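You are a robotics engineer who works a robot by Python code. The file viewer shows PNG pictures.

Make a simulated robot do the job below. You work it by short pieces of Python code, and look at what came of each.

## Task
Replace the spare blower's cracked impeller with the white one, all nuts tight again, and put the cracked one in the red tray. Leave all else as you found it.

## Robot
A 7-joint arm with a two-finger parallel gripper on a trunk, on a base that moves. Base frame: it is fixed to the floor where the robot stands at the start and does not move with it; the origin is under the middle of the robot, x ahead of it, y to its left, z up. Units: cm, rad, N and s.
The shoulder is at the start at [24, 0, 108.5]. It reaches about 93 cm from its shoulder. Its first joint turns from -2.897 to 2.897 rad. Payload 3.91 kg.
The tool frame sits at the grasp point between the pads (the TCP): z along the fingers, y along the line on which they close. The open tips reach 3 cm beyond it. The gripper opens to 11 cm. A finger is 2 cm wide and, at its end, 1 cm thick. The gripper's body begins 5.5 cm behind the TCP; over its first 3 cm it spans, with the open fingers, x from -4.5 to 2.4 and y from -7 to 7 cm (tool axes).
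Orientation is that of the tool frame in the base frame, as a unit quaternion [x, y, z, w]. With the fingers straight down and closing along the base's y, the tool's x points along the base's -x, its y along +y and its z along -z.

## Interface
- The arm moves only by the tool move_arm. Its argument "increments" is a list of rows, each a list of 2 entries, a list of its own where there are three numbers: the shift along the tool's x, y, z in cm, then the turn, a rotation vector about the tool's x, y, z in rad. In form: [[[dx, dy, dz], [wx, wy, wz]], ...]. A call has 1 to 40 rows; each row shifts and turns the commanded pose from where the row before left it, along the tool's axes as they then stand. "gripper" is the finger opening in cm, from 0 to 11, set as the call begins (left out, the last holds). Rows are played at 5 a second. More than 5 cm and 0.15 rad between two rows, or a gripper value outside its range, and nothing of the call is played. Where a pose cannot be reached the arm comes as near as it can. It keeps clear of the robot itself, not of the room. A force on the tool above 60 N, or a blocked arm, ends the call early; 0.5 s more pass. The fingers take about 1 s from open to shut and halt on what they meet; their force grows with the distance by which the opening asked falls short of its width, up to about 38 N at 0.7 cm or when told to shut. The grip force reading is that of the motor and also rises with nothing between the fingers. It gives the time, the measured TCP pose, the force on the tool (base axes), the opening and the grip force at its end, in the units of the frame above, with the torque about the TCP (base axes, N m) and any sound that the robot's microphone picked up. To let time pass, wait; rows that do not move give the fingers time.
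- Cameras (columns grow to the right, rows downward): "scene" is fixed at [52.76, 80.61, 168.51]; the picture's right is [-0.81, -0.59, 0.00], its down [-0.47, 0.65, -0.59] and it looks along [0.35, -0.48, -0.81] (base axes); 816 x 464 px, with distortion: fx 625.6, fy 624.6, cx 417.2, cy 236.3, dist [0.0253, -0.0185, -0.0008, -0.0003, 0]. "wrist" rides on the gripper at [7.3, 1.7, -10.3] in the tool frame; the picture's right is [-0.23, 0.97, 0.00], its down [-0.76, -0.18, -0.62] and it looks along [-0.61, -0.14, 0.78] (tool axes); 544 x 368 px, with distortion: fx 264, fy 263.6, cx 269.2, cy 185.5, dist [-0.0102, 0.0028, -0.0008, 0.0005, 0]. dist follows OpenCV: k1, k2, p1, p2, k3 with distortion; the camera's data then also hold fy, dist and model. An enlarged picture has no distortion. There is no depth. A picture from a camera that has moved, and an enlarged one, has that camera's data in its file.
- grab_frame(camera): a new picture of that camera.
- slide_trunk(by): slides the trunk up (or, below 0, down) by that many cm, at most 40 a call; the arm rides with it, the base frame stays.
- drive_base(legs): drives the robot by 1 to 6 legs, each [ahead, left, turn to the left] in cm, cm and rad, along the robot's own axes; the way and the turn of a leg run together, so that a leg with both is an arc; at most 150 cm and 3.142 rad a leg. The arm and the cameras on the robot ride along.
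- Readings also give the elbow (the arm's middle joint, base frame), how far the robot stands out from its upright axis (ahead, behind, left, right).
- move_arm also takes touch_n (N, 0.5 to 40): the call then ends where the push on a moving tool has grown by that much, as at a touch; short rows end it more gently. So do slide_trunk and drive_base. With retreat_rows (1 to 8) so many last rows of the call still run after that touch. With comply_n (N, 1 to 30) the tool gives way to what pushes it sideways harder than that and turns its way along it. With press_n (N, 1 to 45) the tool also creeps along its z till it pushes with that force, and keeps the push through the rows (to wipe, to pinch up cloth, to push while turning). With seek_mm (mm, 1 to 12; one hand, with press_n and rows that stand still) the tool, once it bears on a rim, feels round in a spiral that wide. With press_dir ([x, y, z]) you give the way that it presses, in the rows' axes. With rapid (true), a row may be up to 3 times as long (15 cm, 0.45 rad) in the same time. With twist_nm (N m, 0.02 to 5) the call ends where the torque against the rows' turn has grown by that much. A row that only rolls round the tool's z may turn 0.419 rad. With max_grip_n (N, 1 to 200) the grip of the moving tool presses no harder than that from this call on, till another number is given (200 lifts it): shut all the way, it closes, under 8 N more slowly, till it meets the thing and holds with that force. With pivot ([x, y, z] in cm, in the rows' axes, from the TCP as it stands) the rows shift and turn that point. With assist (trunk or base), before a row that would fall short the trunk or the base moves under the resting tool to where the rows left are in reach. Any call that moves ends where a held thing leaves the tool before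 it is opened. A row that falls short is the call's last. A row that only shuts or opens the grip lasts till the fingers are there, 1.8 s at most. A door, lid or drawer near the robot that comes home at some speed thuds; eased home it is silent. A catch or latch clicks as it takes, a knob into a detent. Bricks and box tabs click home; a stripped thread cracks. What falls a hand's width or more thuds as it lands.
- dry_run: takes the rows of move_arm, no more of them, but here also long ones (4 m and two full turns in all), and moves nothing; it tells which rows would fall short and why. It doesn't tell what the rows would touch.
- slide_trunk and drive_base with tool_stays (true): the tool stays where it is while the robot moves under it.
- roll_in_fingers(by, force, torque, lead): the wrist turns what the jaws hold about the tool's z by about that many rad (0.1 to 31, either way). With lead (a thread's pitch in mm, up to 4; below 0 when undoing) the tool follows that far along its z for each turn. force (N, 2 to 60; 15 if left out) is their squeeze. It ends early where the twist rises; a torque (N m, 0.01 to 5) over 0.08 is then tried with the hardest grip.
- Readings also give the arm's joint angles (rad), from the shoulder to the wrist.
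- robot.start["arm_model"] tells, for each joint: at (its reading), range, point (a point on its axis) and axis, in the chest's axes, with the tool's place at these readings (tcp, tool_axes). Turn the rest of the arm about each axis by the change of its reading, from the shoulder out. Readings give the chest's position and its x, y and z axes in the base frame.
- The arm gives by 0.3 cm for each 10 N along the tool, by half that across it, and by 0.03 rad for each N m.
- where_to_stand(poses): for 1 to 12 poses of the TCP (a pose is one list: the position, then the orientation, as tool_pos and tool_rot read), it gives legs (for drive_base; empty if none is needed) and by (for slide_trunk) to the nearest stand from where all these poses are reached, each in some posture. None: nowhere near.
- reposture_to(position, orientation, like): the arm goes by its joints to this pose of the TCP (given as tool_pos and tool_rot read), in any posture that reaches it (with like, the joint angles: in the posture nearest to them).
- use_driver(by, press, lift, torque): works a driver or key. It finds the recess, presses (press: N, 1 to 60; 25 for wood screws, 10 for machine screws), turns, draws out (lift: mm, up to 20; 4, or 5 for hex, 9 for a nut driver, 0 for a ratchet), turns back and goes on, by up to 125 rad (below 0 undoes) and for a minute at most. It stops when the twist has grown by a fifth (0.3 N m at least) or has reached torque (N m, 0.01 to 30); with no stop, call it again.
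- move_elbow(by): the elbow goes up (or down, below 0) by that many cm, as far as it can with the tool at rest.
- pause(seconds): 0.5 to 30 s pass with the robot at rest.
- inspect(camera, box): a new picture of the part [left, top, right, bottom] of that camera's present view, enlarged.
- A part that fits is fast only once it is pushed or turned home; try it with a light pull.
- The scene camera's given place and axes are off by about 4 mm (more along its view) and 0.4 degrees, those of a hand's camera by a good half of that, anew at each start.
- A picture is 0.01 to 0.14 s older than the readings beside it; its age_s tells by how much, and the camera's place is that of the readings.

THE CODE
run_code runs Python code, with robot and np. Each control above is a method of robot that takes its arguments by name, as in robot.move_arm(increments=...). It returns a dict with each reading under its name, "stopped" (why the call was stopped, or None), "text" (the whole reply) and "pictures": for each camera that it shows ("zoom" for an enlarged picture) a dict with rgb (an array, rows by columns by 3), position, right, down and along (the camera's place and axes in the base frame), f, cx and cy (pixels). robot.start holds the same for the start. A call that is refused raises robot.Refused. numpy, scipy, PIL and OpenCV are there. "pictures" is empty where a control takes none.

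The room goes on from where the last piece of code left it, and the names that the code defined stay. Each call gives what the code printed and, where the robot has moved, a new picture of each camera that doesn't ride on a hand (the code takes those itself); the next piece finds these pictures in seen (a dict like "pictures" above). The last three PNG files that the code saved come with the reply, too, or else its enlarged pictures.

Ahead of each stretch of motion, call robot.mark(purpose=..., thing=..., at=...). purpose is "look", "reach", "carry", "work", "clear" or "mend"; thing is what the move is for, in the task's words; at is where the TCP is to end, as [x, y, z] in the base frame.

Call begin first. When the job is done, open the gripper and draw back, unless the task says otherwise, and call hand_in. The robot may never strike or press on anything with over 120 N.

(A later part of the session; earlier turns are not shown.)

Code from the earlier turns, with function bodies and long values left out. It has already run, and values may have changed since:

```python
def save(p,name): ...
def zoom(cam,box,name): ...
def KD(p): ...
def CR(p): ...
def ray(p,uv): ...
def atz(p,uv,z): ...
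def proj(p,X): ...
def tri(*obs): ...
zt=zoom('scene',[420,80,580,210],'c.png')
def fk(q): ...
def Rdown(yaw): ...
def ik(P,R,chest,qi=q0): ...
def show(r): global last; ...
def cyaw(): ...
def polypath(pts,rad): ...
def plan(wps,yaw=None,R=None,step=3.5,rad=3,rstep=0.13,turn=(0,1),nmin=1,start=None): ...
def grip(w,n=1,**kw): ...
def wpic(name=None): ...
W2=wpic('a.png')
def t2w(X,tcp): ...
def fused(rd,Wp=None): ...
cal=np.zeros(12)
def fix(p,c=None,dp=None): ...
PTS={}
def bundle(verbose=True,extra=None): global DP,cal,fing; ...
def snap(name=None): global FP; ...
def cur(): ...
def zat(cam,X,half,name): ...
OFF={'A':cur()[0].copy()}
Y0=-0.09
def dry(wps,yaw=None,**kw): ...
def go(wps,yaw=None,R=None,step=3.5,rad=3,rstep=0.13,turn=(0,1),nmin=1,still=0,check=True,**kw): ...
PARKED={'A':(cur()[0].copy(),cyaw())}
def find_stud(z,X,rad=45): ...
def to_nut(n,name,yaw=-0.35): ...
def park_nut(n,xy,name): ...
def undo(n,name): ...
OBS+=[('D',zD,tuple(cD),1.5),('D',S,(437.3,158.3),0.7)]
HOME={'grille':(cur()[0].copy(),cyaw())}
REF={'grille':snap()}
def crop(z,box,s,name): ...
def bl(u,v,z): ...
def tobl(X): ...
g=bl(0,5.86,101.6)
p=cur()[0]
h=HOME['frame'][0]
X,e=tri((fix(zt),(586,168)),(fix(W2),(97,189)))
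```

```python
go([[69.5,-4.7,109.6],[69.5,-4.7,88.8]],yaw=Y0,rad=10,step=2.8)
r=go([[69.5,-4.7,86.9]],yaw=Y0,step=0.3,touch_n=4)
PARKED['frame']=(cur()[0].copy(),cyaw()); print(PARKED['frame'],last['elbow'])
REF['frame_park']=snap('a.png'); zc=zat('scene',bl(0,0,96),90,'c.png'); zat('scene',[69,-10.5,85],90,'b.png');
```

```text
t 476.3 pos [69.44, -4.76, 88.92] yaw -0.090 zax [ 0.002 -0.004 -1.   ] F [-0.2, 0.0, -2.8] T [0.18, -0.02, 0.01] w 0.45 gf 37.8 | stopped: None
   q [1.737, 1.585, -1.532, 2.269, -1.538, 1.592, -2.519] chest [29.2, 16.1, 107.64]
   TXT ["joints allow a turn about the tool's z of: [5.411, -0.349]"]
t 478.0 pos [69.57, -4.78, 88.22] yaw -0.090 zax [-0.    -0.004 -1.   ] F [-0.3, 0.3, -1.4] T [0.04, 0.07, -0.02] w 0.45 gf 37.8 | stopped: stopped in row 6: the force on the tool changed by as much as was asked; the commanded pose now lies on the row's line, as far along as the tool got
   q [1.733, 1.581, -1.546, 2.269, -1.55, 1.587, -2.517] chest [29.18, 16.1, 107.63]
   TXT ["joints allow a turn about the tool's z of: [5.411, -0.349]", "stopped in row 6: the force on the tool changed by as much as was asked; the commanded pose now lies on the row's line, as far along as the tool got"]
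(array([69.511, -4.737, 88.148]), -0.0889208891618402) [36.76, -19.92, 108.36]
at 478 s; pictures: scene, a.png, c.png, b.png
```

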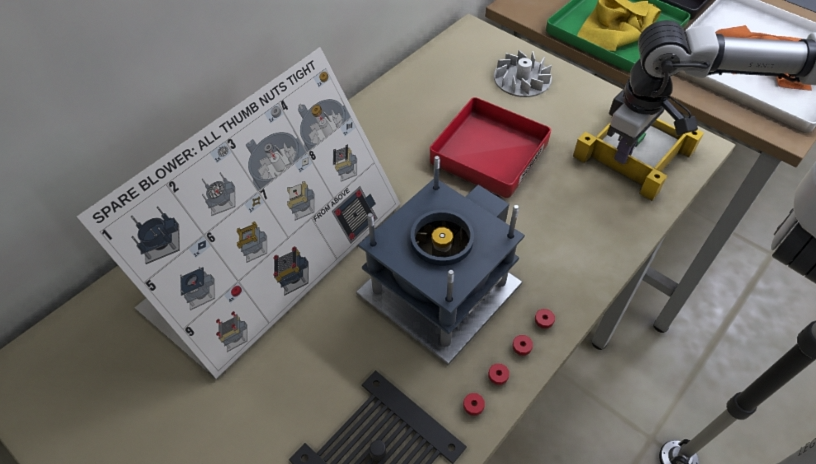

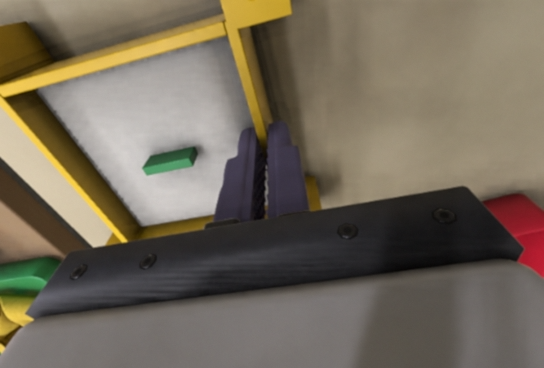

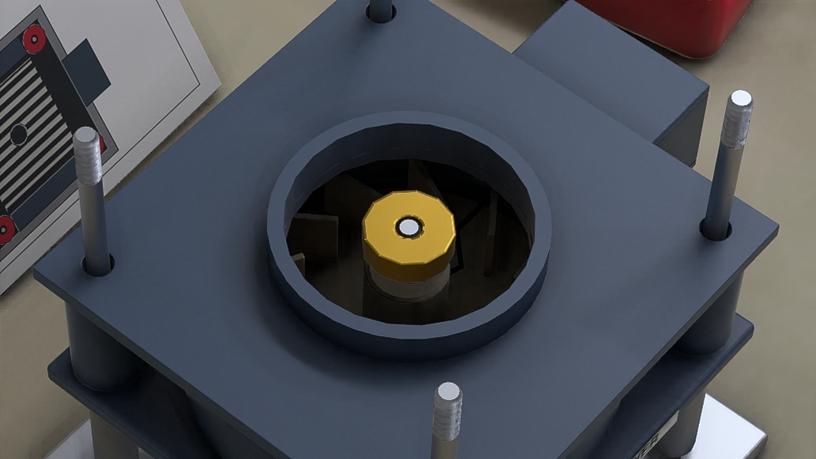

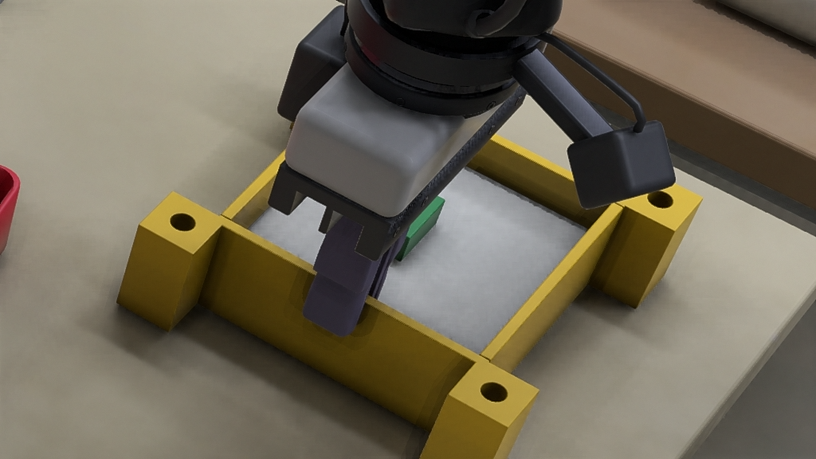

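```python
p=cur()[0]
go([p+[0,0,-0.25]],R=cur()[1],still=2)
PARKED['frame']=(cur()[0].copy(),cyaw()); print(PARKED['frame'])
REF['frame_park']=snap()
def circ(P):
    P=np.array(P)[:,:2];A_=np.c_[2*P,np.ones(len(P))];s=np.linalg.lstsq(A_,(P**2).sum(1),rcond=None)[0]
    return s[:2],np.sqrt(s[2]+s[:2]@s[:2])
for z_ in (96.5,97,97.5):
    c,r_=circ([tobl(atz(fix(zc),uv,z_)) for uv in [(267,220),(408,110),(551,222),(410,338),(305,145),(510,143),(310,305),(510,303)]]); print(z_,c,r_)
for z_ in (96,96.5,97): print('shaft',tobl(atz(fix(zc),(409,227),z_)))
for uv in [(741,97),(449,390),(85,133)]: print(tobl(atz(fix(zc),uv,101.85)))
for uv in [(779,224),(34,267)]: print(tobl(atz(fix(zc),uv,95.5)))
print(np.linalg.norm(atz(fix(zc),(362,227),96.5)-atz(fix(zc),(456,227),96.5)))
```

```text
t 478.7 pos [69.56, -4.78, 88.2] yaw -0.090 zax [-0.002 -0.008 -1.   ] F [0.0, 0.4, 5.5] T [0.14, 0.34, 0.02] w 0.45 gf 38.3 | stopped: None
   q [1.733, 1.581, -1.548, 2.267, -1.552, 1.587, -2.517] chest [29.17, 16.11, 107.65]
   TXT ['mean force: [-0.28, 0.05, 4.84]', "joints allow a turn about the tool's z of: [5.411, -0.349]"]
(array([69.508, -4.763, 88.118]), -0.08968990629888153)
96.5 [0.114 0.029] 4.510565780332485
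97 [-0.112  0.321] 4.479211719947774
97.5 [-0.338  0.614] 4.447857659563064
shaft [ 0.16  -0.056 96.   ]
shaft [-0.065  0.235 96.5  ]
shaft [-0.29   0.526 97.   ]
[ -6.962  -7.025 101.85 ]
[ -6.971   6.993 101.85 ]
[  7.165   7.038 101.85 ]
[-8.541 -8.233 95.5  ]
[ 8.413  8.696 95.5  ]
2.984213660773406
at 479 s; pictures: scene
```

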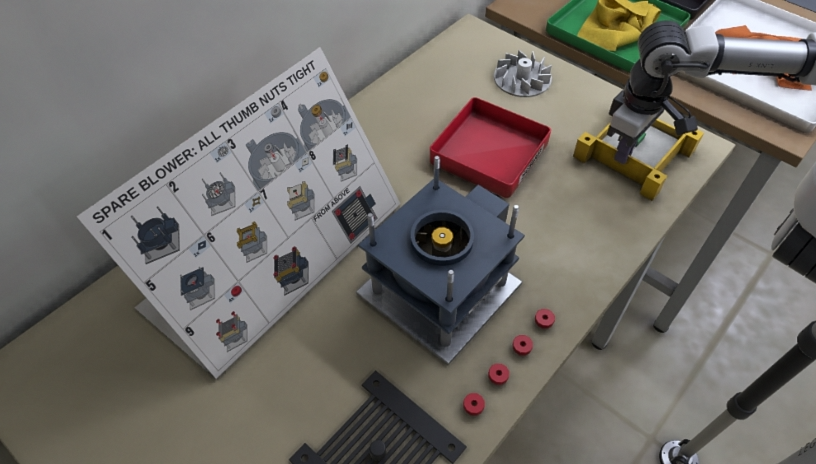

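```python
p=cur()[0]
robot.mark(purpose='clear',thing='yellow filter frame with its filter',at=list(p+[0,0,4]))
grip(2.4)
go([p+[0,0,4]],yaw=Y0,step=2.5)
robot.mark(purpose='reach',thing='cover of the spare blower',at=list(bl(0,0,98.55)))
go([[72,2,108],bl(0,0,108.5),bl(0,0,101.5)],yaw=Y0,rad=[8,5],step=3.3,gripper=11)
print(tobl(cur()[0]))
WC=snap('a.png'); zC1=zat('wrist',bl(0,0,96),120,'b.png'); zat('scene',bl(0,0,97),100,'c.png')
print(proj(fix(zC1),bl(0,0,96.2)))
```

```text
t 479.9 pos [69.56, -4.77, 88.21] yaw -0.090 zax [-0.    -0.006 -1.   ] F [-0.5, 0.2, 0.3] T [-0.04, -0.02, 0.02] w 2.36 gf 0.0 | stopped: None
   q [1.733, 1.581, -1.546, 2.269, -1.552, 1.587, -2.517] chest [29.18, 16.11, 107.64]
   TXT ['mean force: [0.17, -0.19, -0.84]', "joints allow a turn about the tool's z of: [5.411, -0.349]"]
t 480.7 pos [69.59, -4.69, 92.07] yaw -0.088 zax [ 0.002  0.008 -1.   ] F [-0.4, -0.3, 0.1] T [-0.01, 0.01, 0.0] w 2.36 gf 0.0 | stopped: None
   q [1.737, 1.621, -1.454, 2.257, -1.452, 1.623, -2.525] chest [29.18, 16.11, 107.64]
   TXT ["joints allow a turn about the tool's z of: [5.236, -0.349]"]
t 485.2 pos [81.44, 35.67, 101.41] yaw -0.090 zax [-0.002 -0.002 -1.   ] F [0.5, -0.6, -0.3] T [0.01, 0.02, -0.03] w 10.96 gf 0.1 | stopped: None
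   q [0.552, 1.901, -1.461, 1.868, -1.225, 1.578, -1.714] chest [29.09, 16.17, 108.4]
   TXT ["joints allow a turn about the tool's z of: [4.712, -1.222]"]
[ -0.023  -0.003 101.366]
[273.391 190.655]
at 485 s; pictures: scene, a.png, b.png, c.png
```

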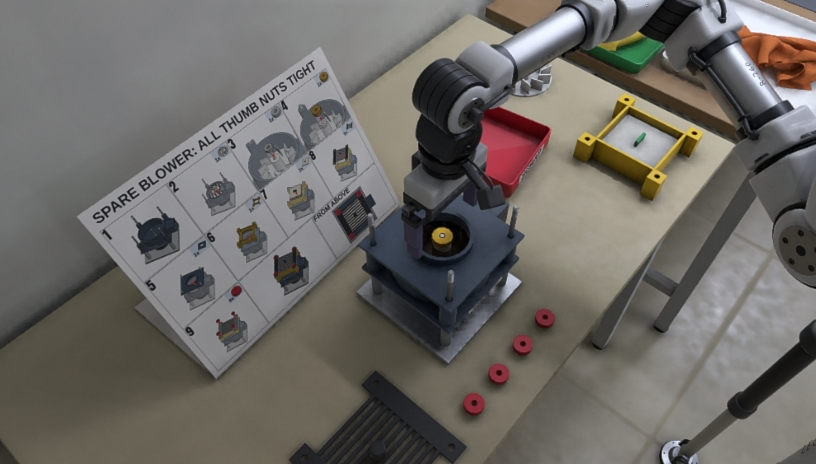

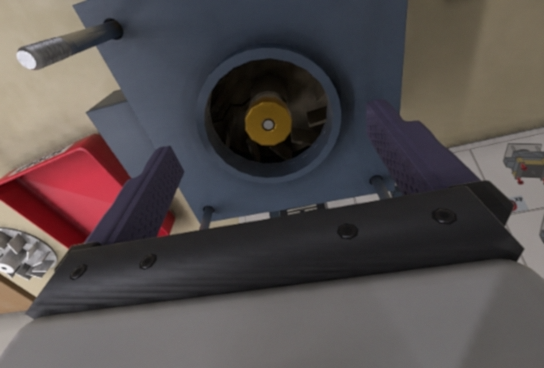

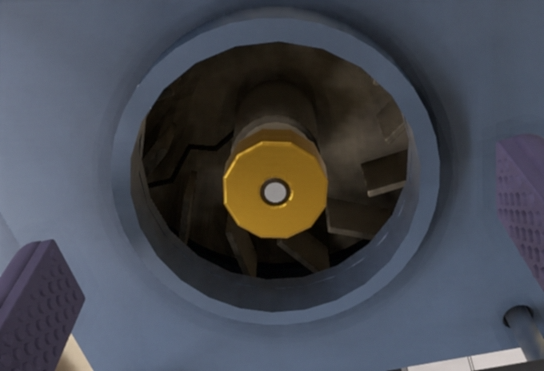

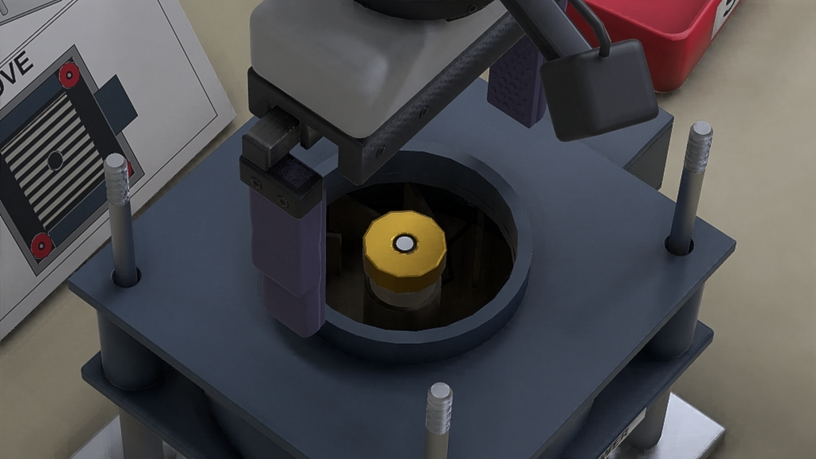

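```python
OBS+=[('SH',zC1,(274.5,192),1.5),('SH',zc,(409,227),1.5),('A',WC,(26.5,60.5),0.7),('A',zc,(741,97),1.5),('B',zc,(449,390),1.5)]
go([bl(0,0,98.6)],yaw=Y0,step=0.8,touch_n=6)
grip(0,n=1)
HOME['cover']=(cur()[0].copy(),cyaw()); print(HOME['cover'],tobl(cur()[0]))
REF['cover']=snap('a.png')
robot.mark(purpose='carry',thing='cover of the spare blower',at=[70.7,10.8,85.8])
p=cur()[0]
go([[p[0],p[1],107.2]],yaw=Y0,step=0.5,touch_n=10)
print(tobl(cur()[0]))
REF['cover_up']=snap('b.png'); REF['cover_up_s']=zat('scene',bl(0,0,100),110,'c.png')
```

```text
t 486.9 pos [81.53, 35.65, 98.47] yaw -0.090 zax [-0.002 -0.002 -1.   ] F [0.4, -0.5, -0.7] T [-0.01, 0.02, 0.02] w 10.96 gf 0.1 | stopped: None
   q [0.548, 1.866, -1.506, 1.894, -1.271, 1.539, -1.702] chest [29.09, 16.18, 108.4]
   TXT ["joints allow a turn about the tool's z of: [4.712, -1.222]"]
t 488.0 pos [81.53, 35.65, 98.47] yaw -0.090 zax [-0.004 -0.002 -1.   ] F [0.0, 0.8, 0.4] T [-0.29, 0.14, 0.01] w 8.96 gf 38.3 | stopped: None
   q [0.55, 1.866, -1.506, 1.894, -1.271, 1.539, -1.702] chest [29.09, 16.18, 108.4]
   TXT ['mean force: [-0.23, -0.15, -0.11]', "joints allow a turn about the tool's z of: [4.712, -1.222]"]
(array([81.507, 35.628, 98.421]), -0.09085595107225126) [ 0.012  0.057 98.421]
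t 492.5 pos [81.58, 35.68, 107.28] yaw -0.090 zax [-0.004 -0.002 -1.   ] F [-0.3, 0.3, -3.9] T [-0.01, 0.0, -0.05] w 8.96 gf 37.7 | stopped: None
   q [0.546, 1.972, -1.379, 1.791, -1.134, 1.658, -1.747] chest [29.12, 16.18, 108.39]
   TXT ["joints allow a turn about the tool's z of: [4.712, -1.222]"]
[  0.026   0.084 107.156]
at 492 s; pictures: scene, a.png, b.png, c.png
```

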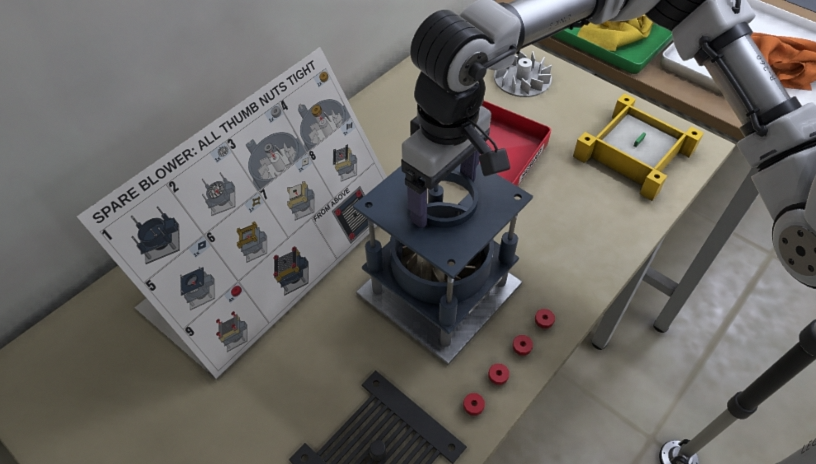

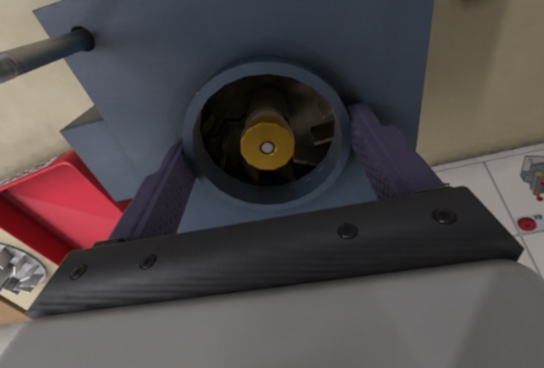

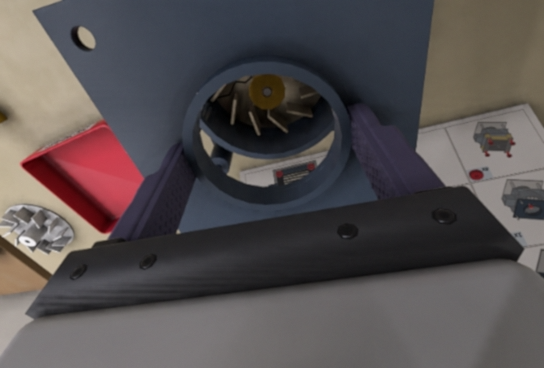

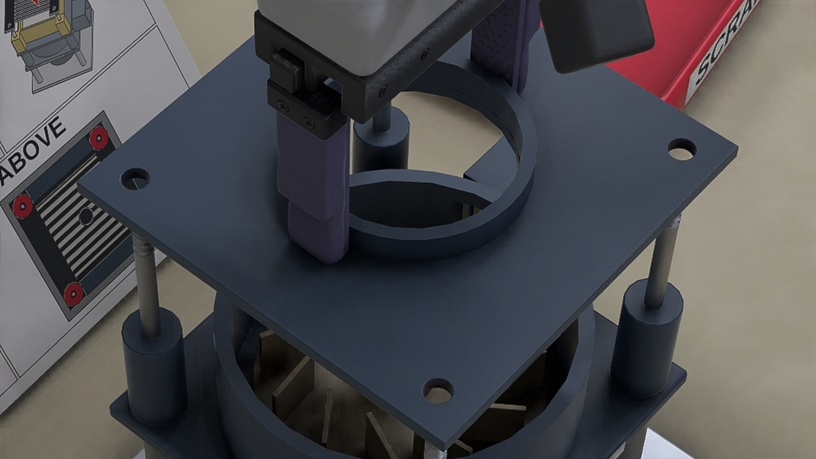

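```python
go([[70.9,11,107.8],[70.9,11,86.4]],yaw=Y0,rad=6,step=2.8)
r=go([[70.9,11,84.5]],yaw=Y0,step=0.3,touch_n=5,still=0)
PARKED['cover']=(cur()[0].copy(),cyaw()); print(PARKED['cover'],last['elbow'])
REF['cover_park']=snap('a.png'); zi=zat('scene',bl(0,0,93),68,'c.png'); zat('scene',[70.9,11,83],100,'b.png');
```

```text
t 496.6 pos [70.87, 11.28, 86.25] yaw -0.090 zax [ 0.     0.004 -1.   ] F [0.1, 0.7, -5.0] T [-0.01, -0.01, 0.0] w 8.96 gf 37.5 | stopped: None
   q [1.363, 1.621, -1.648, 2.417, -1.595, 1.478, -1.998] chest [29.12, 16.18, 108.44]
   TXT ["joints allow a turn about the tool's z of: [5.061, -0.873]"]
t 498.3 pos [70.83, 10.87, 85.81] yaw -0.088 zax [ 0.002 -0.    -1.   ] F [-0.3, 0.7, -2.0] T [-0.16, -0.01, 0.03] w 8.96 gf 37.9 | stopped: stopped in row 6: the force on the tool changed by as much as was asked; the commanded pose now lies on the row's line, as far along as the tool got
   q [1.363, 1.618, -1.667, 2.414, -1.613, 1.471, -2.002] chest [29.1, 16.18, 108.44]
   TXT ["joints allow a turn about the tool's z of: [5.061, -0.873]", "stopped in row 6: the force on the tool changed by as much as was asked; the commanded pose now lies on the row's line, as far along as the tool got"]
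(array([70.848, 10.938, 85.728]), -0.08906931066888325) [50.01, -18.15, 109.77]
at 498 s; pictures: scene, a.png, c.png, b.png
```

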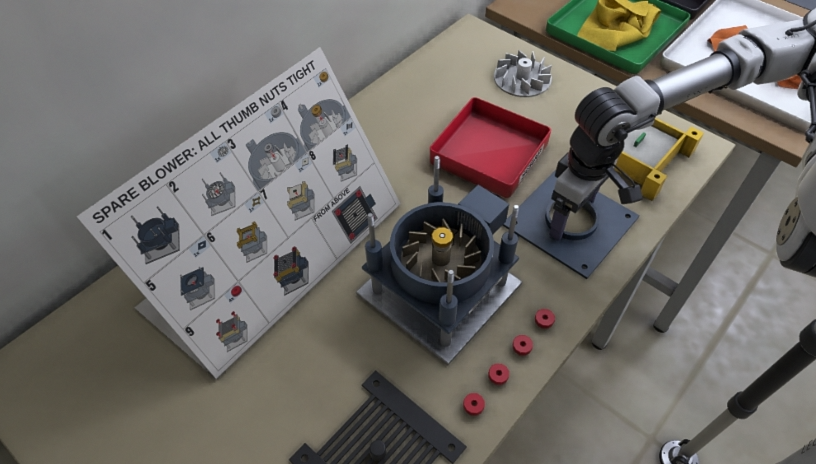

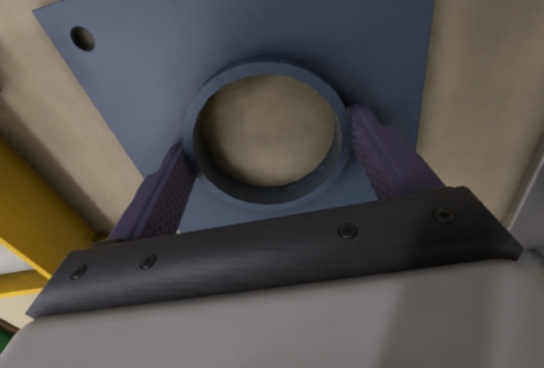

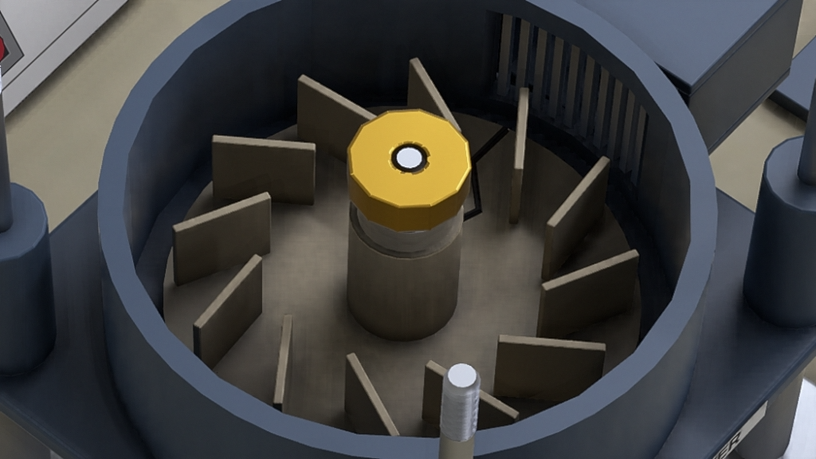

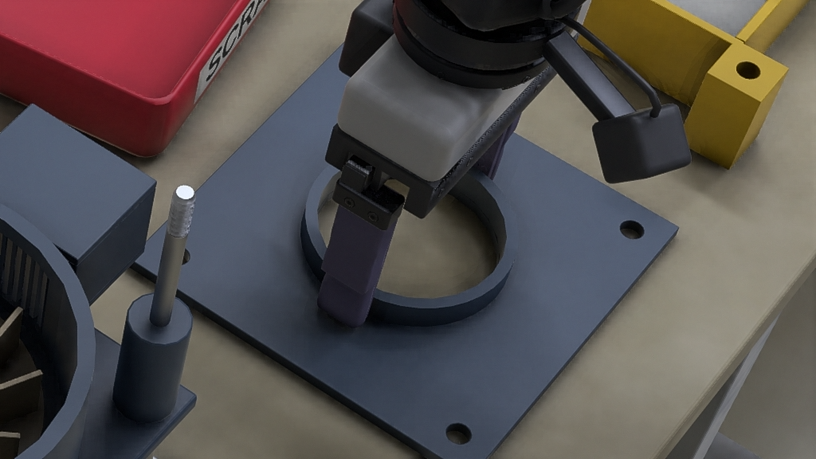

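```python
bundle(False); print(cal, tobl(PTS['SH']),tobl(PTS['A']),tobl(PTS['B']))
def front_z(zp,C,r,vpix):
    f=fix(zp); d=f['position'][:2]-C[:2]; d/=np.linalg.norm(d)
    zz=np.linspace(78,104,2601); P=np.c_[np.tile(C[:2]+d*r,(len(zz),1)),zz]
    v=proj(f,P)[:,1]; return round(zz[np.argmin(abs(v-vpix))],2)
def axis_z(zp,C,vpix): return front_z(zp,C,0,vpix)
C0=bl(0,0,0)
sc=lambda zp,X: np.linalg.norm(proj(fix(zp),X+0.5*fix(zp)['right'])-proj(fix(zp),X-0.5*fix(zp)['right']))
print('px/cm',sc(zi,bl(0,0,96)),sc(zi,bl(0,0,94)))
print('shaft top',axis_z(zi,C0,158),'nut top',front_z(zi,C0,1.5,206),'nut bottom',front_z(zi,C0,1.5,231),'spacer bottom',front_z(zi,C0,1.2,251),'hub top',front_z(zi,C0,1.4,258),'hub bottom',front_z(zi,C0,1.4,338))
zimp=zoom('scene',[455,35,591,112],'a.png')
IW=atz(fix(zimp),(406,245),82.3); print(IW, sc(zimp,IW), 344/sc(zimp,IW), 82/sc(zimp,IW+[0,0,4]))
print('white hub top',axis_z(zimp,IW,162),'blade top',front_z(zimp,IW,5.2,299))
X,e=tri((fix(zimp),(420,162)),(fix(REF['cover_up']),(28.5,243)),(fix(REF['grille_up']),(28.5,243)));print(X,e)
```

```text
code13:64: RuntimeWarning: invalid value encountered in sqrt
  sd=np.sqrt(np.diag(np.linalg.inv(s.jac.T@s.jac)))
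[-0.087  0.12  -0.108 -0.001 -0.003  0.004  0.286 -0.223 -0.086  0.006
 -0.002  0.002] [ 0.1    0.009 96.066] [ -6.974  -6.982 101.865] [ -7.007   7.028 101.868]
px/cm 41.54293445425549 40.80863926652842
shaft top 96.15 nut top 96.26 nut bottom 95.23 spacer bottom 93.96 hub top 93.95 hub bottom 90.43
[ 96.904 -16.796  82.3  ] 28.497986304399546 12.07102832900488 2.806512700976873
white hub top 85.88 blade top 84.2
[ 96.559 -15.765  86.742] [0.12, 0.08, 0.05]
at 498 s; pictures: a.png
```

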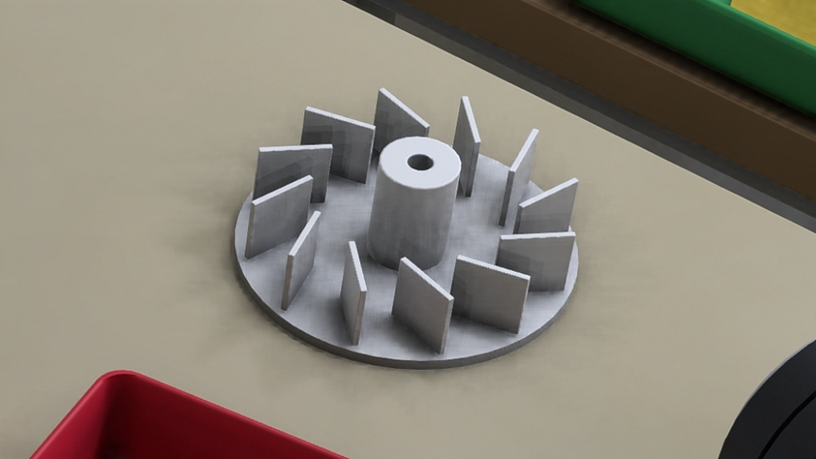

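```python
p=cur()[0]
robot.mark(purpose='clear',thing='cover of the spare blower',at=list(p+[0,0,4]))
go([p+[0,0,-0.1]],R=cur()[1],gripper=10.8,still=2)
go([p+[0,0,4]],yaw=Y0,step=2.5)
SH=bl(0.04,0,0)[:2]
robot.mark(purpose='reach',thing='brass thumb nut on the impeller shaft',at=[SH[0],SH[1],98.2])
go([[71.5,13,108],[SH[0],SH[1],108.5],[SH[0],SH[1],99.9]],yaw=-0.35,rad=[8,5],step=3.3,gripper=4.6)
go([[SH[0],SH[1],98.2]],yaw=-0.35,step=0.8,touch_n=6)
print(cur()[0],tobl(cur()[0]))
w=snap('a.png'); zN=zat('wrist',[SH[0],SH[1],96.1],70,'b.png'); zNs=zat('scene',[SH[0],SH[1],96.1],68,'c.png')
print(proj(fix(zN),[SH[0],SH[1],96.1]))
```

```text
t 499.5 pos [70.83, 10.88, 85.81] yaw -0.088 zax [ 0.002 -0.    -1.   ] F [-0.8, -0.1, 0.4] T [-0.02, 0.01, 0.02] w 10.78 gf 0.2 | stopped: None
   q [1.363, 1.618, -1.667, 2.414, -1.613, 1.471, -2.002] chest [29.09, 16.18, 108.45]
   TXT ['mean force: [0.1, -0.37, -0.55]', "joints allow a turn about the tool's z of: [5.061, -0.873]"]
t 500.4 pos [70.74, 10.95, 89.54] yaw -0.088 zax [ 0.002 -0.002 -1.   ] F [-0.7, 0.8, 1.1] T [0.03, 0.03, -0.03] w 10.78 gf 0.0 | stopped: None
   q [1.37, 1.665, -1.555, 2.417, -1.499, 1.511, -2.005] chest [29.09, 16.18, 108.45]
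   TXT ["joints allow a turn about the tool's z of: [5.061, -0.873]"]
t 504.3 pos [81.68, 35.43, 100.22] yaw -0.350 zax [ 0.002  0.002 -1.   ] F [0.1, -0.1, -0.4] T [0.03, -0.04, -0.01] w 4.62 gf 0.1 | stopped: None
   q [0.553, 1.866, -1.468, 1.878, -1.26, 1.574, -1.45] chest [29.08, 16.13, 108.62]
   TXT ["joints allow a turn about the tool's z of: [4.538, -1.571]"]
t 505.7 pos [81.35, 35.64, 98.17] yaw -0.350 zax [ 0.002  0.002 -1.   ] F [0.0, 0.1, -0.6] T [0.02, 0.03, 0.01] w 4.62 gf 0.1 | stopped: None
   q [0.548, 1.843, -1.501, 1.899, -1.292, 1.546, -1.435] chest [29.08, 16.13, 108.62]
   TXT ["joints allow a turn about the tool's z of: [4.538, -1.571]"]
[81.444 35.652 98.173] [-0.053  0.075 98.173]
[273.742 186.683]
at 506 s; pictures: scene, a.png, b.png, c.png
```

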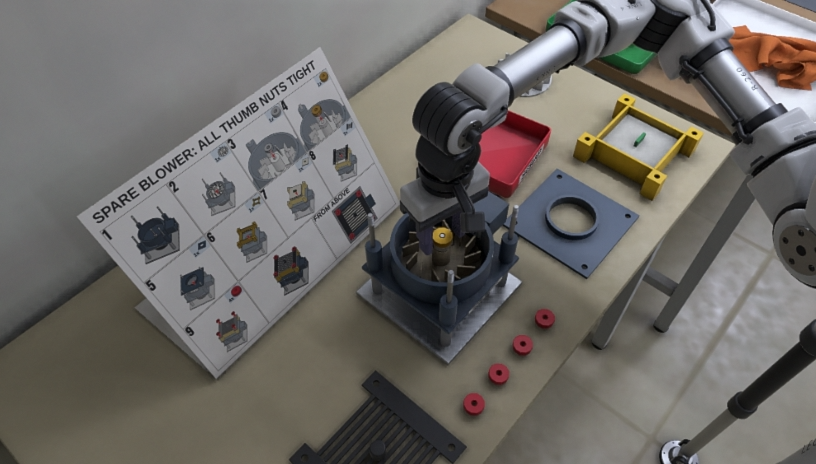

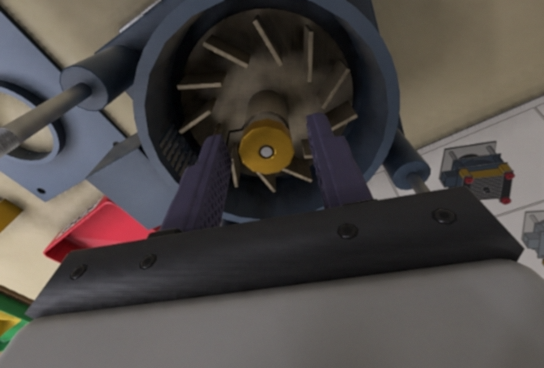

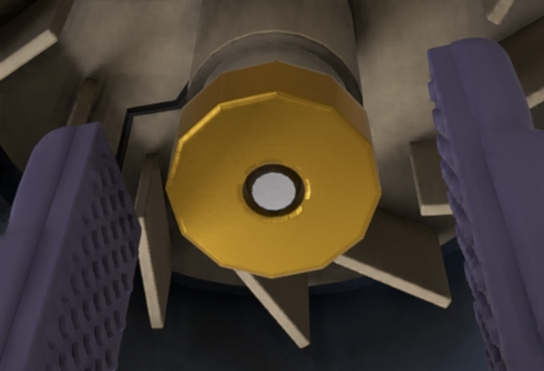

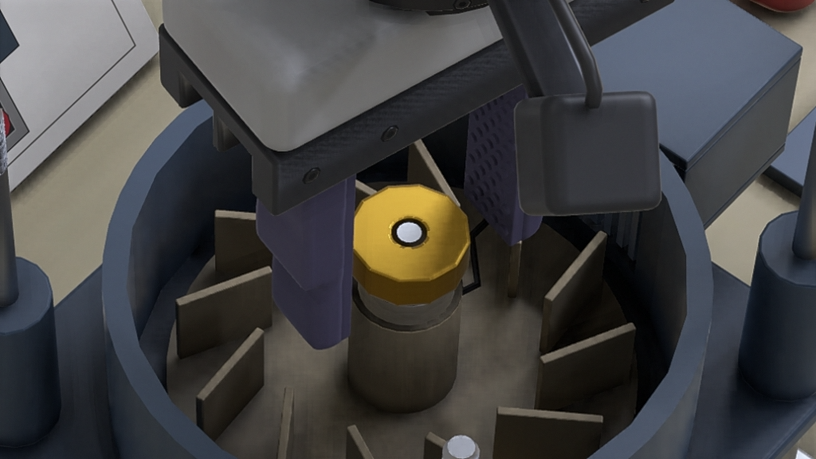

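```python
OBS+=[('SH',zN,(273.5,190),1.5),('SH',zNs,(409.5,231.5),1.5)]
robot.mark(purpose='work',thing='brass thumb nut on the impeller shaft',at=[SH[0],SH[1],99.0])
r=show(robot.roll_in_fingers(by=-7.68,force=20,torque=0.8,lead=-1.5))
print(cur()[0])
zN2=zat('wrist',[SH[0],SH[1],96.1],70,'b.png'); zNs2=zat('scene',[SH[0],SH[1],96.1],68,'c.png')
```

```text
t 548.3 pos [81.55, 35.64, 98.27] yaw -2.106 zax [-0.01   0.006 -1.   ] F [0.4, 0.1, 0.0] T [-0.03, 0.0, -0.02] w 4.44 gf 0.0 | stopped: None
   q [0.552, 1.969, -1.583, 1.887, -1.182, 1.436, 0.269] chest [29.07, 16.12, 108.39]
   TXT ['mean force: [-0.03, -0.1, -0.15]', 'fingers rolled: -7.679', 'strokes: 4']
[81.522 35.654 98.286]
at 548 s; pictures: scene, b.png, c.png
```

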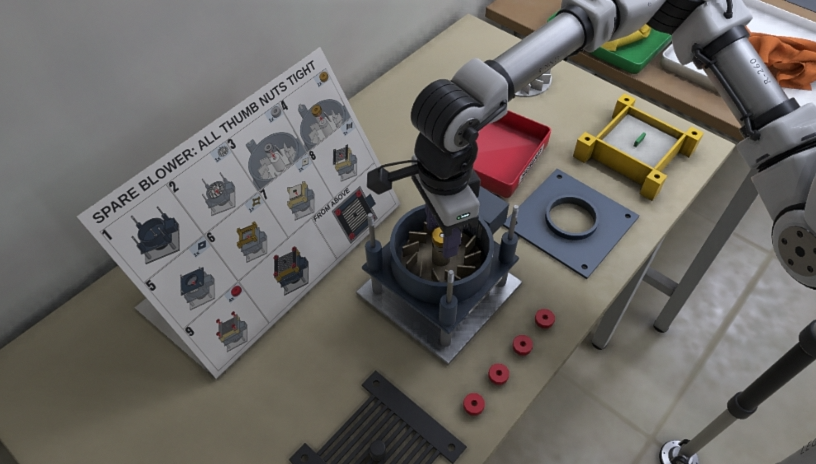

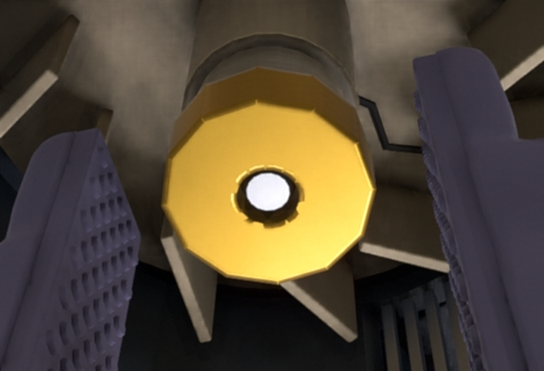

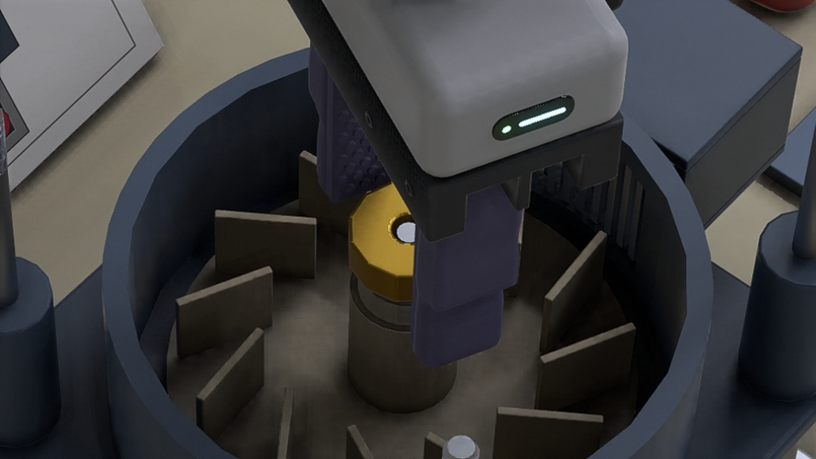

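```python
OBS+=[('SH',zN2,(268,190.5),1.5)]
r=show(robot.roll_in_fingers(by=-25,force=15,lead=-1.5))
print(cur()[0])
zN3=zat('wrist',cur()[0]-[0,0,2.2],70,'b.png'); zNs3=zat('scene',[SH[0],SH[1],96.1],68,'c.png')
```

```text
t 628.2 pos [81.42, 35.47, 99.22] yaw -1.885 zax [-0.011  0.019 -1.   ] F [0.8, 0.7, -1.5] T [0.0, -0.02, 0.01] w 2.9 gf 13.5 | stopped: it has come off its thread and is still held
   q [0.562, 1.878, -1.497, 1.888, -1.241, 1.527, 0.075] chest [29.04, 16.17, 108.54]
   TXT ['fingers rolled: -16.982', 'strokes: 8', 'stopped: it has come off its thread and is still held']
[81.457 35.492 99.173]
at 628 s; pictures: scene, b.png, c.png
```

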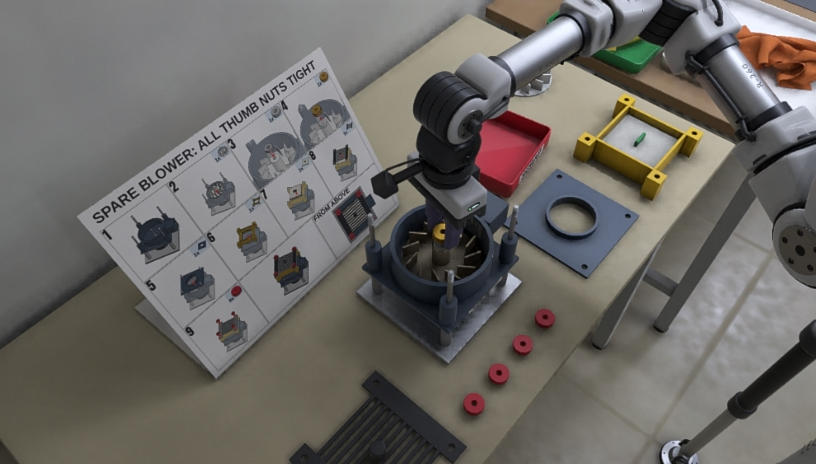

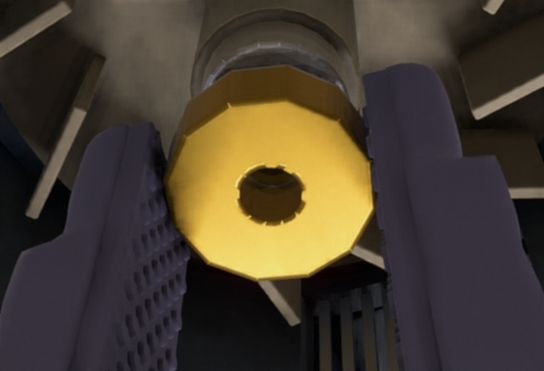

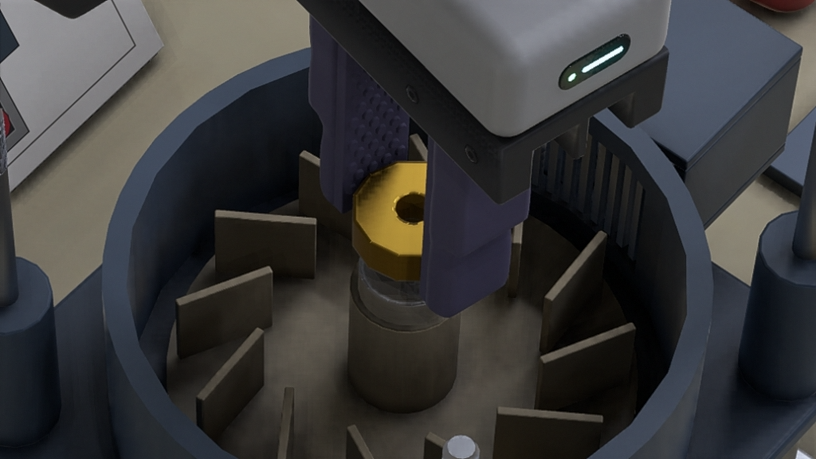

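```python
OFF['brass']=cur()[0].copy()
robot.mark(purpose='carry',thing='brass thumb nut',at=[91,54.5,85.0])
show(robot.slide_trunk(by=6))
p=cur()[0]
go([[p[0]+0.5,p[1]+2,108.5],[91,54.5,108.5],[91,54.5,86.0]],yaw=Y0,rad=[2.5,5],turn=(0.0,0.6),step=3.0)
print(last['elbow'])
r=go([[91,54.5,84.2]],yaw=Y0,step=0.3,touch_n=3)
PARKED['brass']=(cur()[0].copy(),cyaw()); print(PARKED['brass'],last['elbow'])
REF['brass_park']=zat('wrist',cur()[0]-[0,0,2.2],70,'a.png'); zsp=zat('scene',bl(0,0,94),68,'c.png')
```

```text
t 629.5 pos [81.55, 35.52, 105.2] yaw -1.885 zax [-0.011  0.019 -1.   ] F [-0.1, 0.3, 0.0] T [-0.04, 0.01, 0.0] w 2.89 gf 36.6 | stopped: None
   q [0.56, 1.871, -1.491, 1.887, -1.244, 1.536, 0.077] chest [29.22, 16.2, 114.34]
t 635.2 pos [90.97, 54.38, 86.16] yaw -0.092 zax [-0.004 -0.002 -1.   ] F [-0.9, -0.3, -1.3] T [-0.01, 0.02, 0.01] w 2.89 gf 36.2 | stopped: None
   q [-0.08, 1.503, -1.688, 1.107, -1.578, 1.438, -1.857] chest [29.19, 16.2, 114.35]
   TXT ["joints allow a turn about the tool's z of: [4.887, -1.047]"]
[74.59, 22.42, 111.82]
t 636.9 pos [90.97, 54.46, 85.16] yaw -0.092 zax [-0.004 -0.002 -1.   ] F [0.0, -0.1, 1.1] T [-0.04, 0.02, -0.01] w 2.89 gf 36.5 | stopped: stopped in row 6: the force on the tool changed by as much as was asked; the commanded pose now lies on the row's line, as far along as the tool got
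   q [-0.087, 1.491, -1.693, 1.096, -1.583, 1.428, -1.861] chest [29.18, 16.2, 114.34]
   TXT ["joints allow a turn about the tool's z of: [4.887, -1.047]", "stopped in row 6: the force on the tool changed by as much as was asked; the commanded pose now lies on the row's line, as far along as the tool got"]
(array([91.003, 54.44 , 85.213]), -0.09187575785942938) [74.35, 23.0, 111.05]
at 637 s; pictures: scene, a.png, c.png
```

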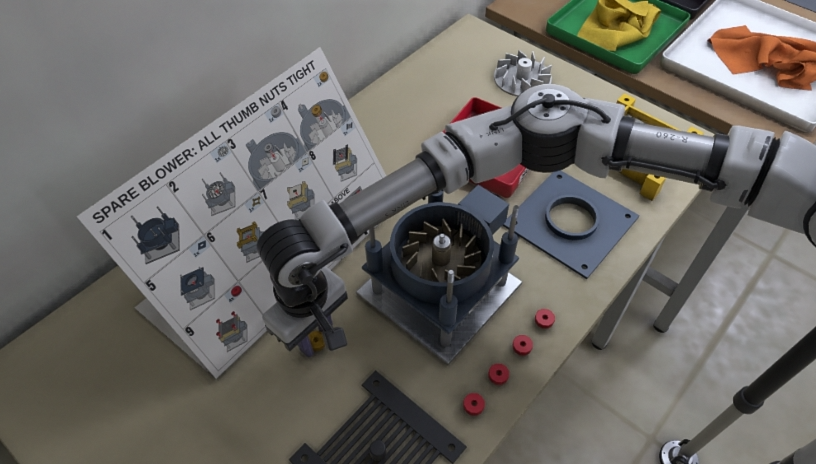

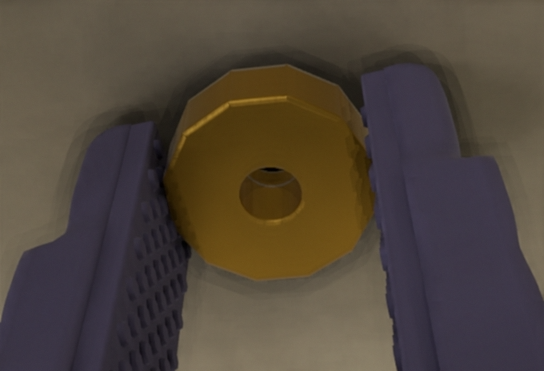

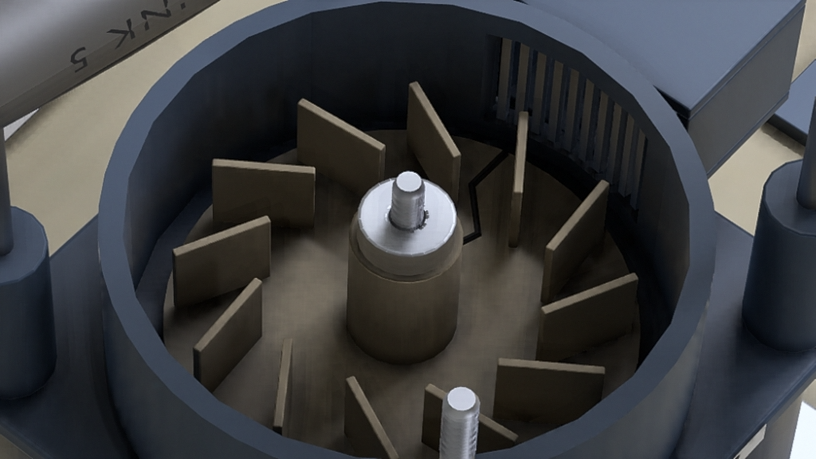

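```python
C0=np.r_[SH,0]
print('shaft',axis_z(zsp,C0,181),'spacer top',axis_z(zsp,C0,217),front_z(zsp,C0,1.2,256),'sp bottom',front_z(zsp,C0,1.2,276),'hub top',front_z(zsp,C0,1.4,282))
p=cur()[0]
robot.mark(purpose='clear',thing='brass thumb nut',at=list(p))
grip(4.2)
robot.mark(purpose='reach',thing='grey spacer on the impeller shaft',at=[SH[0],SH[1],97.15])
go([[p[0],p[1],108],[SH[0],SH[1],108],[SH[0],SH[1],99.3]],yaw=Y0,rad=[4,4],step=3.3)
go([[SH[0],SH[1],97.15]],yaw=Y0,step=0.8,touch_n=6)
print(cur()[0],tobl(cur()[0]))
w=snap('a.png'); zP=zat('wrist',[SH[0],SH[1],95],70,'b.png'); zPs=zat('scene',[SH[0],SH[1],95],68,'c.png')
print(proj(fix(zP),[SH[0],SH[1],96.1]))
```

```text
shaft 96.15 spacer top 94.67 94.72 sp bottom 93.87 hub top 93.9
t 637.6 pos [90.94, 54.5, 85.15] yaw -0.088 zax [ 0.  0. -1.] F [0.9, 0.4, -0.3] T [0.03, 0.03, -0.03] w 4.17 gf 0.0 | stopped: None
   q [-0.086, 1.491, -1.695, 1.103, -1.587, 1.424, -1.861] chest [29.18, 16.2, 114.35]
   TXT ['mean force: [0.1, -0.29, 0.07]', "joints allow a turn about the tool's z of: [4.887, -1.047]"]
t 641.6 pos [81.5, 35.45, 99.36] yaw -0.088 zax [ 0.  0. -1.] F [-0.2, 0.2, -0.9] T [-0.02, 0.01, -0.04] w 4.17 gf 0.0 | stopped: None
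   q [0.545, 1.688, -1.508, 1.925, -1.438, 1.587, -1.667] chest [29.18, 16.2, 114.35]
   TXT ["joints allow a turn about the tool's z of: [4.712, -1.222]"]
t 643.1 pos [81.5, 35.58, 97.18] yaw -0.088 zax [ 0.002 -0.    -1.   ] F [-0.1, -1.1, 0.2] T [0.01, 0.0, 0.02] w 4.17 gf 0.1 | stopped: None
   q [0.539, 1.662, -1.548, 1.932, -1.477, 1.559, -1.66] chest [29.18, 16.19, 114.35]
   TXT ["joints allow a turn about the tool's z of: [4.712, -1.222]"]
[81.533 35.604 97.117] [ 0.04   0.035 97.117]
[272.518 231.038]
at 643 s; pictures: scene, a.png, b.png, c.png
```

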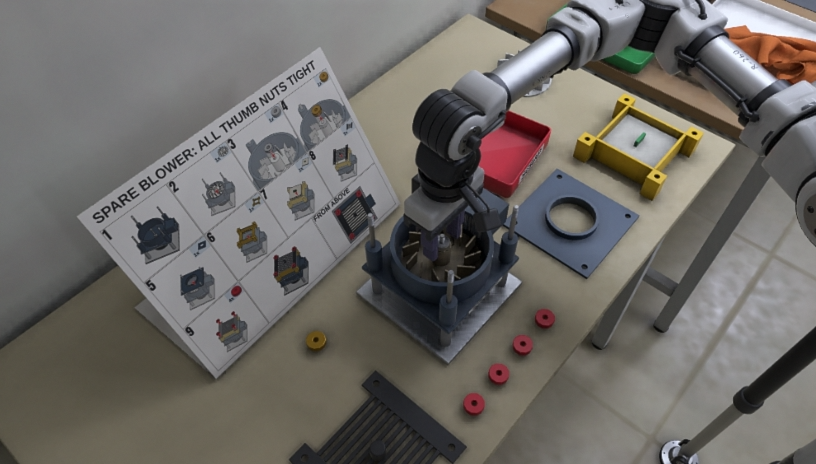

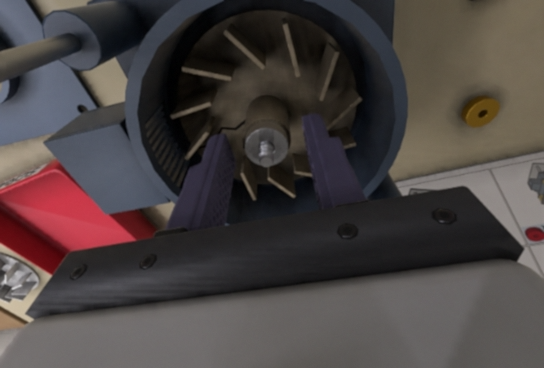

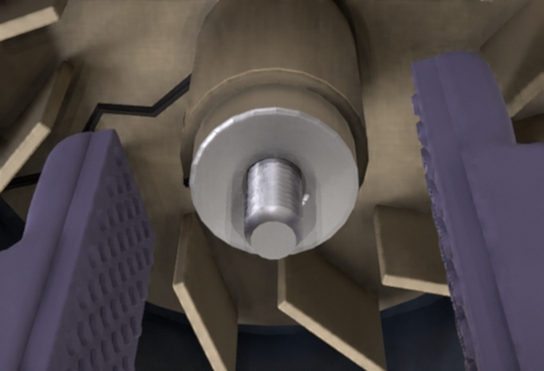

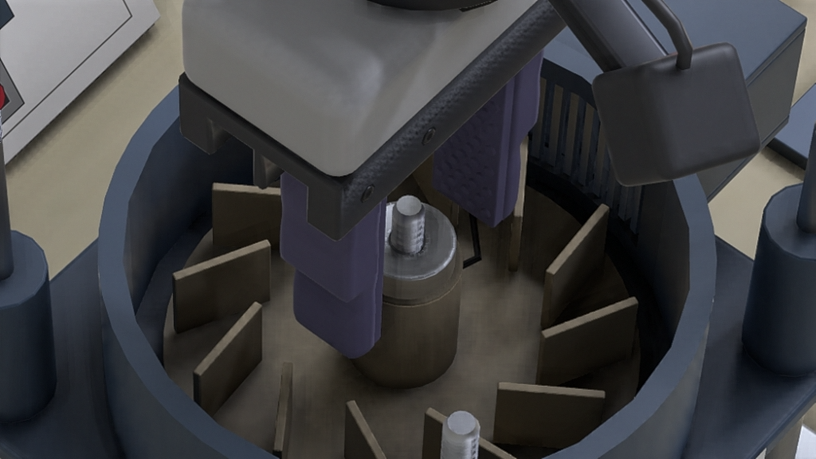

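```python
OBS+=[('SH',zP,(273,239),1.5)]
r=grip(0)
HOME['spacer']=(cur()[0].copy(),cyaw()); print(HOME['spacer'])
REF['spacer']=zat('wrist',[SH[0],SH[1],95],70,'a.png')
if r['gripper_width']<2.5:
    robot.mark(purpose='carry',thing='grey spacer',at=[85.5,55,85.1])
    p=cur()[0]
    go([p+[0,0,3.2]],yaw=Y0,step=0.6,touch_n=8)
    REF['spacer_up']=zat('wrist',cur()[0]-[0,0,3],70,'b.png'); zPs=zat('scene',[SH[0],SH[1],95],68,'c.png')
```

```text
t 643.9 pos [81.5, 35.59, 97.18] yaw -0.088 zax [ 0.002 -0.    -1.   ] F [-0.3, 0.5, -0.6] T [-0.02, 0.01, 0.01] w 2.67 gf 37.9 | stopped: None
   q [0.539, 1.662, -1.548, 1.934, -1.477, 1.557, -1.66] chest [29.18, 16.2, 114.35]
   TXT ['mean force: [0.2, -0.02, 0.02]', "joints allow a turn about the tool's z of: [4.712, -1.222]"]
(array([81.512, 35.635, 97.114]), -0.08731555296580358)
at 644 s; pictures: scene, a.png
```

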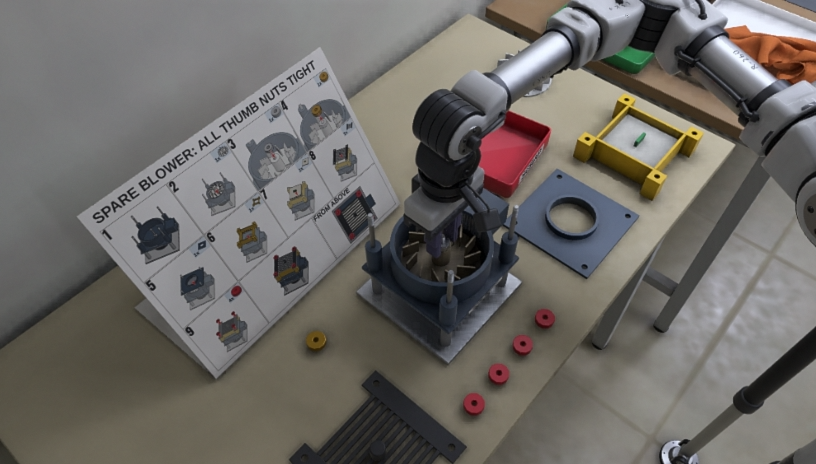

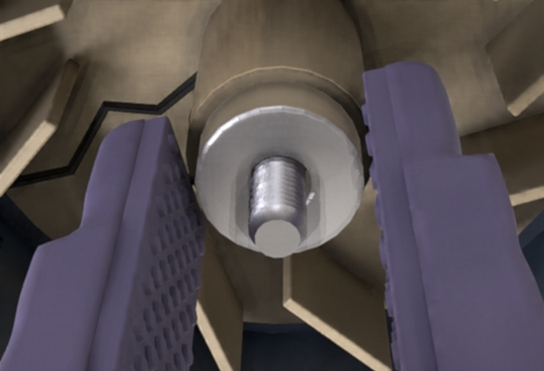

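```python
bundle(False); print(cal,fing,tobl(PTS['SH']))
z=REF['spacer']; C0=np.r_[PTS['SH'][:2],0]
print('hub top',front_z(z,C0,1.4,67),'spacer bottom',front_z(z,C0,1.2,82),'spacer top',front_z(z,C0,1.2,106),front_z(z,C0,-1.2,252),'shaft',axis_z(z,C0,239))
zs_=zat('scene',[SH[0],SH[1],95],68,'c.png')
P,R=cur()
for d in (3,3.2,3.4): print(d,proj(fix(zs_),t2w([[1,1.4,d],[1,2.3,d],[-1,2.3,d]],(P,R))).tolist(), proj(fix(z),t2w([[.95,1.42,d],[.95,-1.42,d]],(P,R))).tolist())
```

```text
[-0.063  0.134 -0.149 -0.001 -0.003  0.004  0.345 -0.211 -0.225  0.004
 -0.002  0.001] [0.953 0.107 3.045] [ 0.014  0.046 96.269]
hub top 94.15 spacer bottom 94.2 spacer top 94.94 94.9 shaft 96.35
3 [[401.8144810323216, 315.12472559255207], [377.96586325211535, 338.3914172081271], [314.765847050192, 293.9081902215113]] [[361.9548080922593, 75.75549203673711], [168.47022302532292, 118.39230078888929]]
3.2 [[401.584680315686, 319.81908130784524], [377.7778416146403, 343.06496162978976], [314.691900508167, 298.6207344171806]] [[361.14660037957486, 69.665762947811], [169.70489880059122, 112.02320480987996]]
3.4 [[401.3556993827654, 324.49669052894006], [377.590493707393, 347.7217595312653], [314.6182166631999, 303.3165371742167]] [[360.3555639911431, 63.70541732201667], [170.9140499154779, 105.78577822542826]]
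at 644 s; pictures: c.png
```

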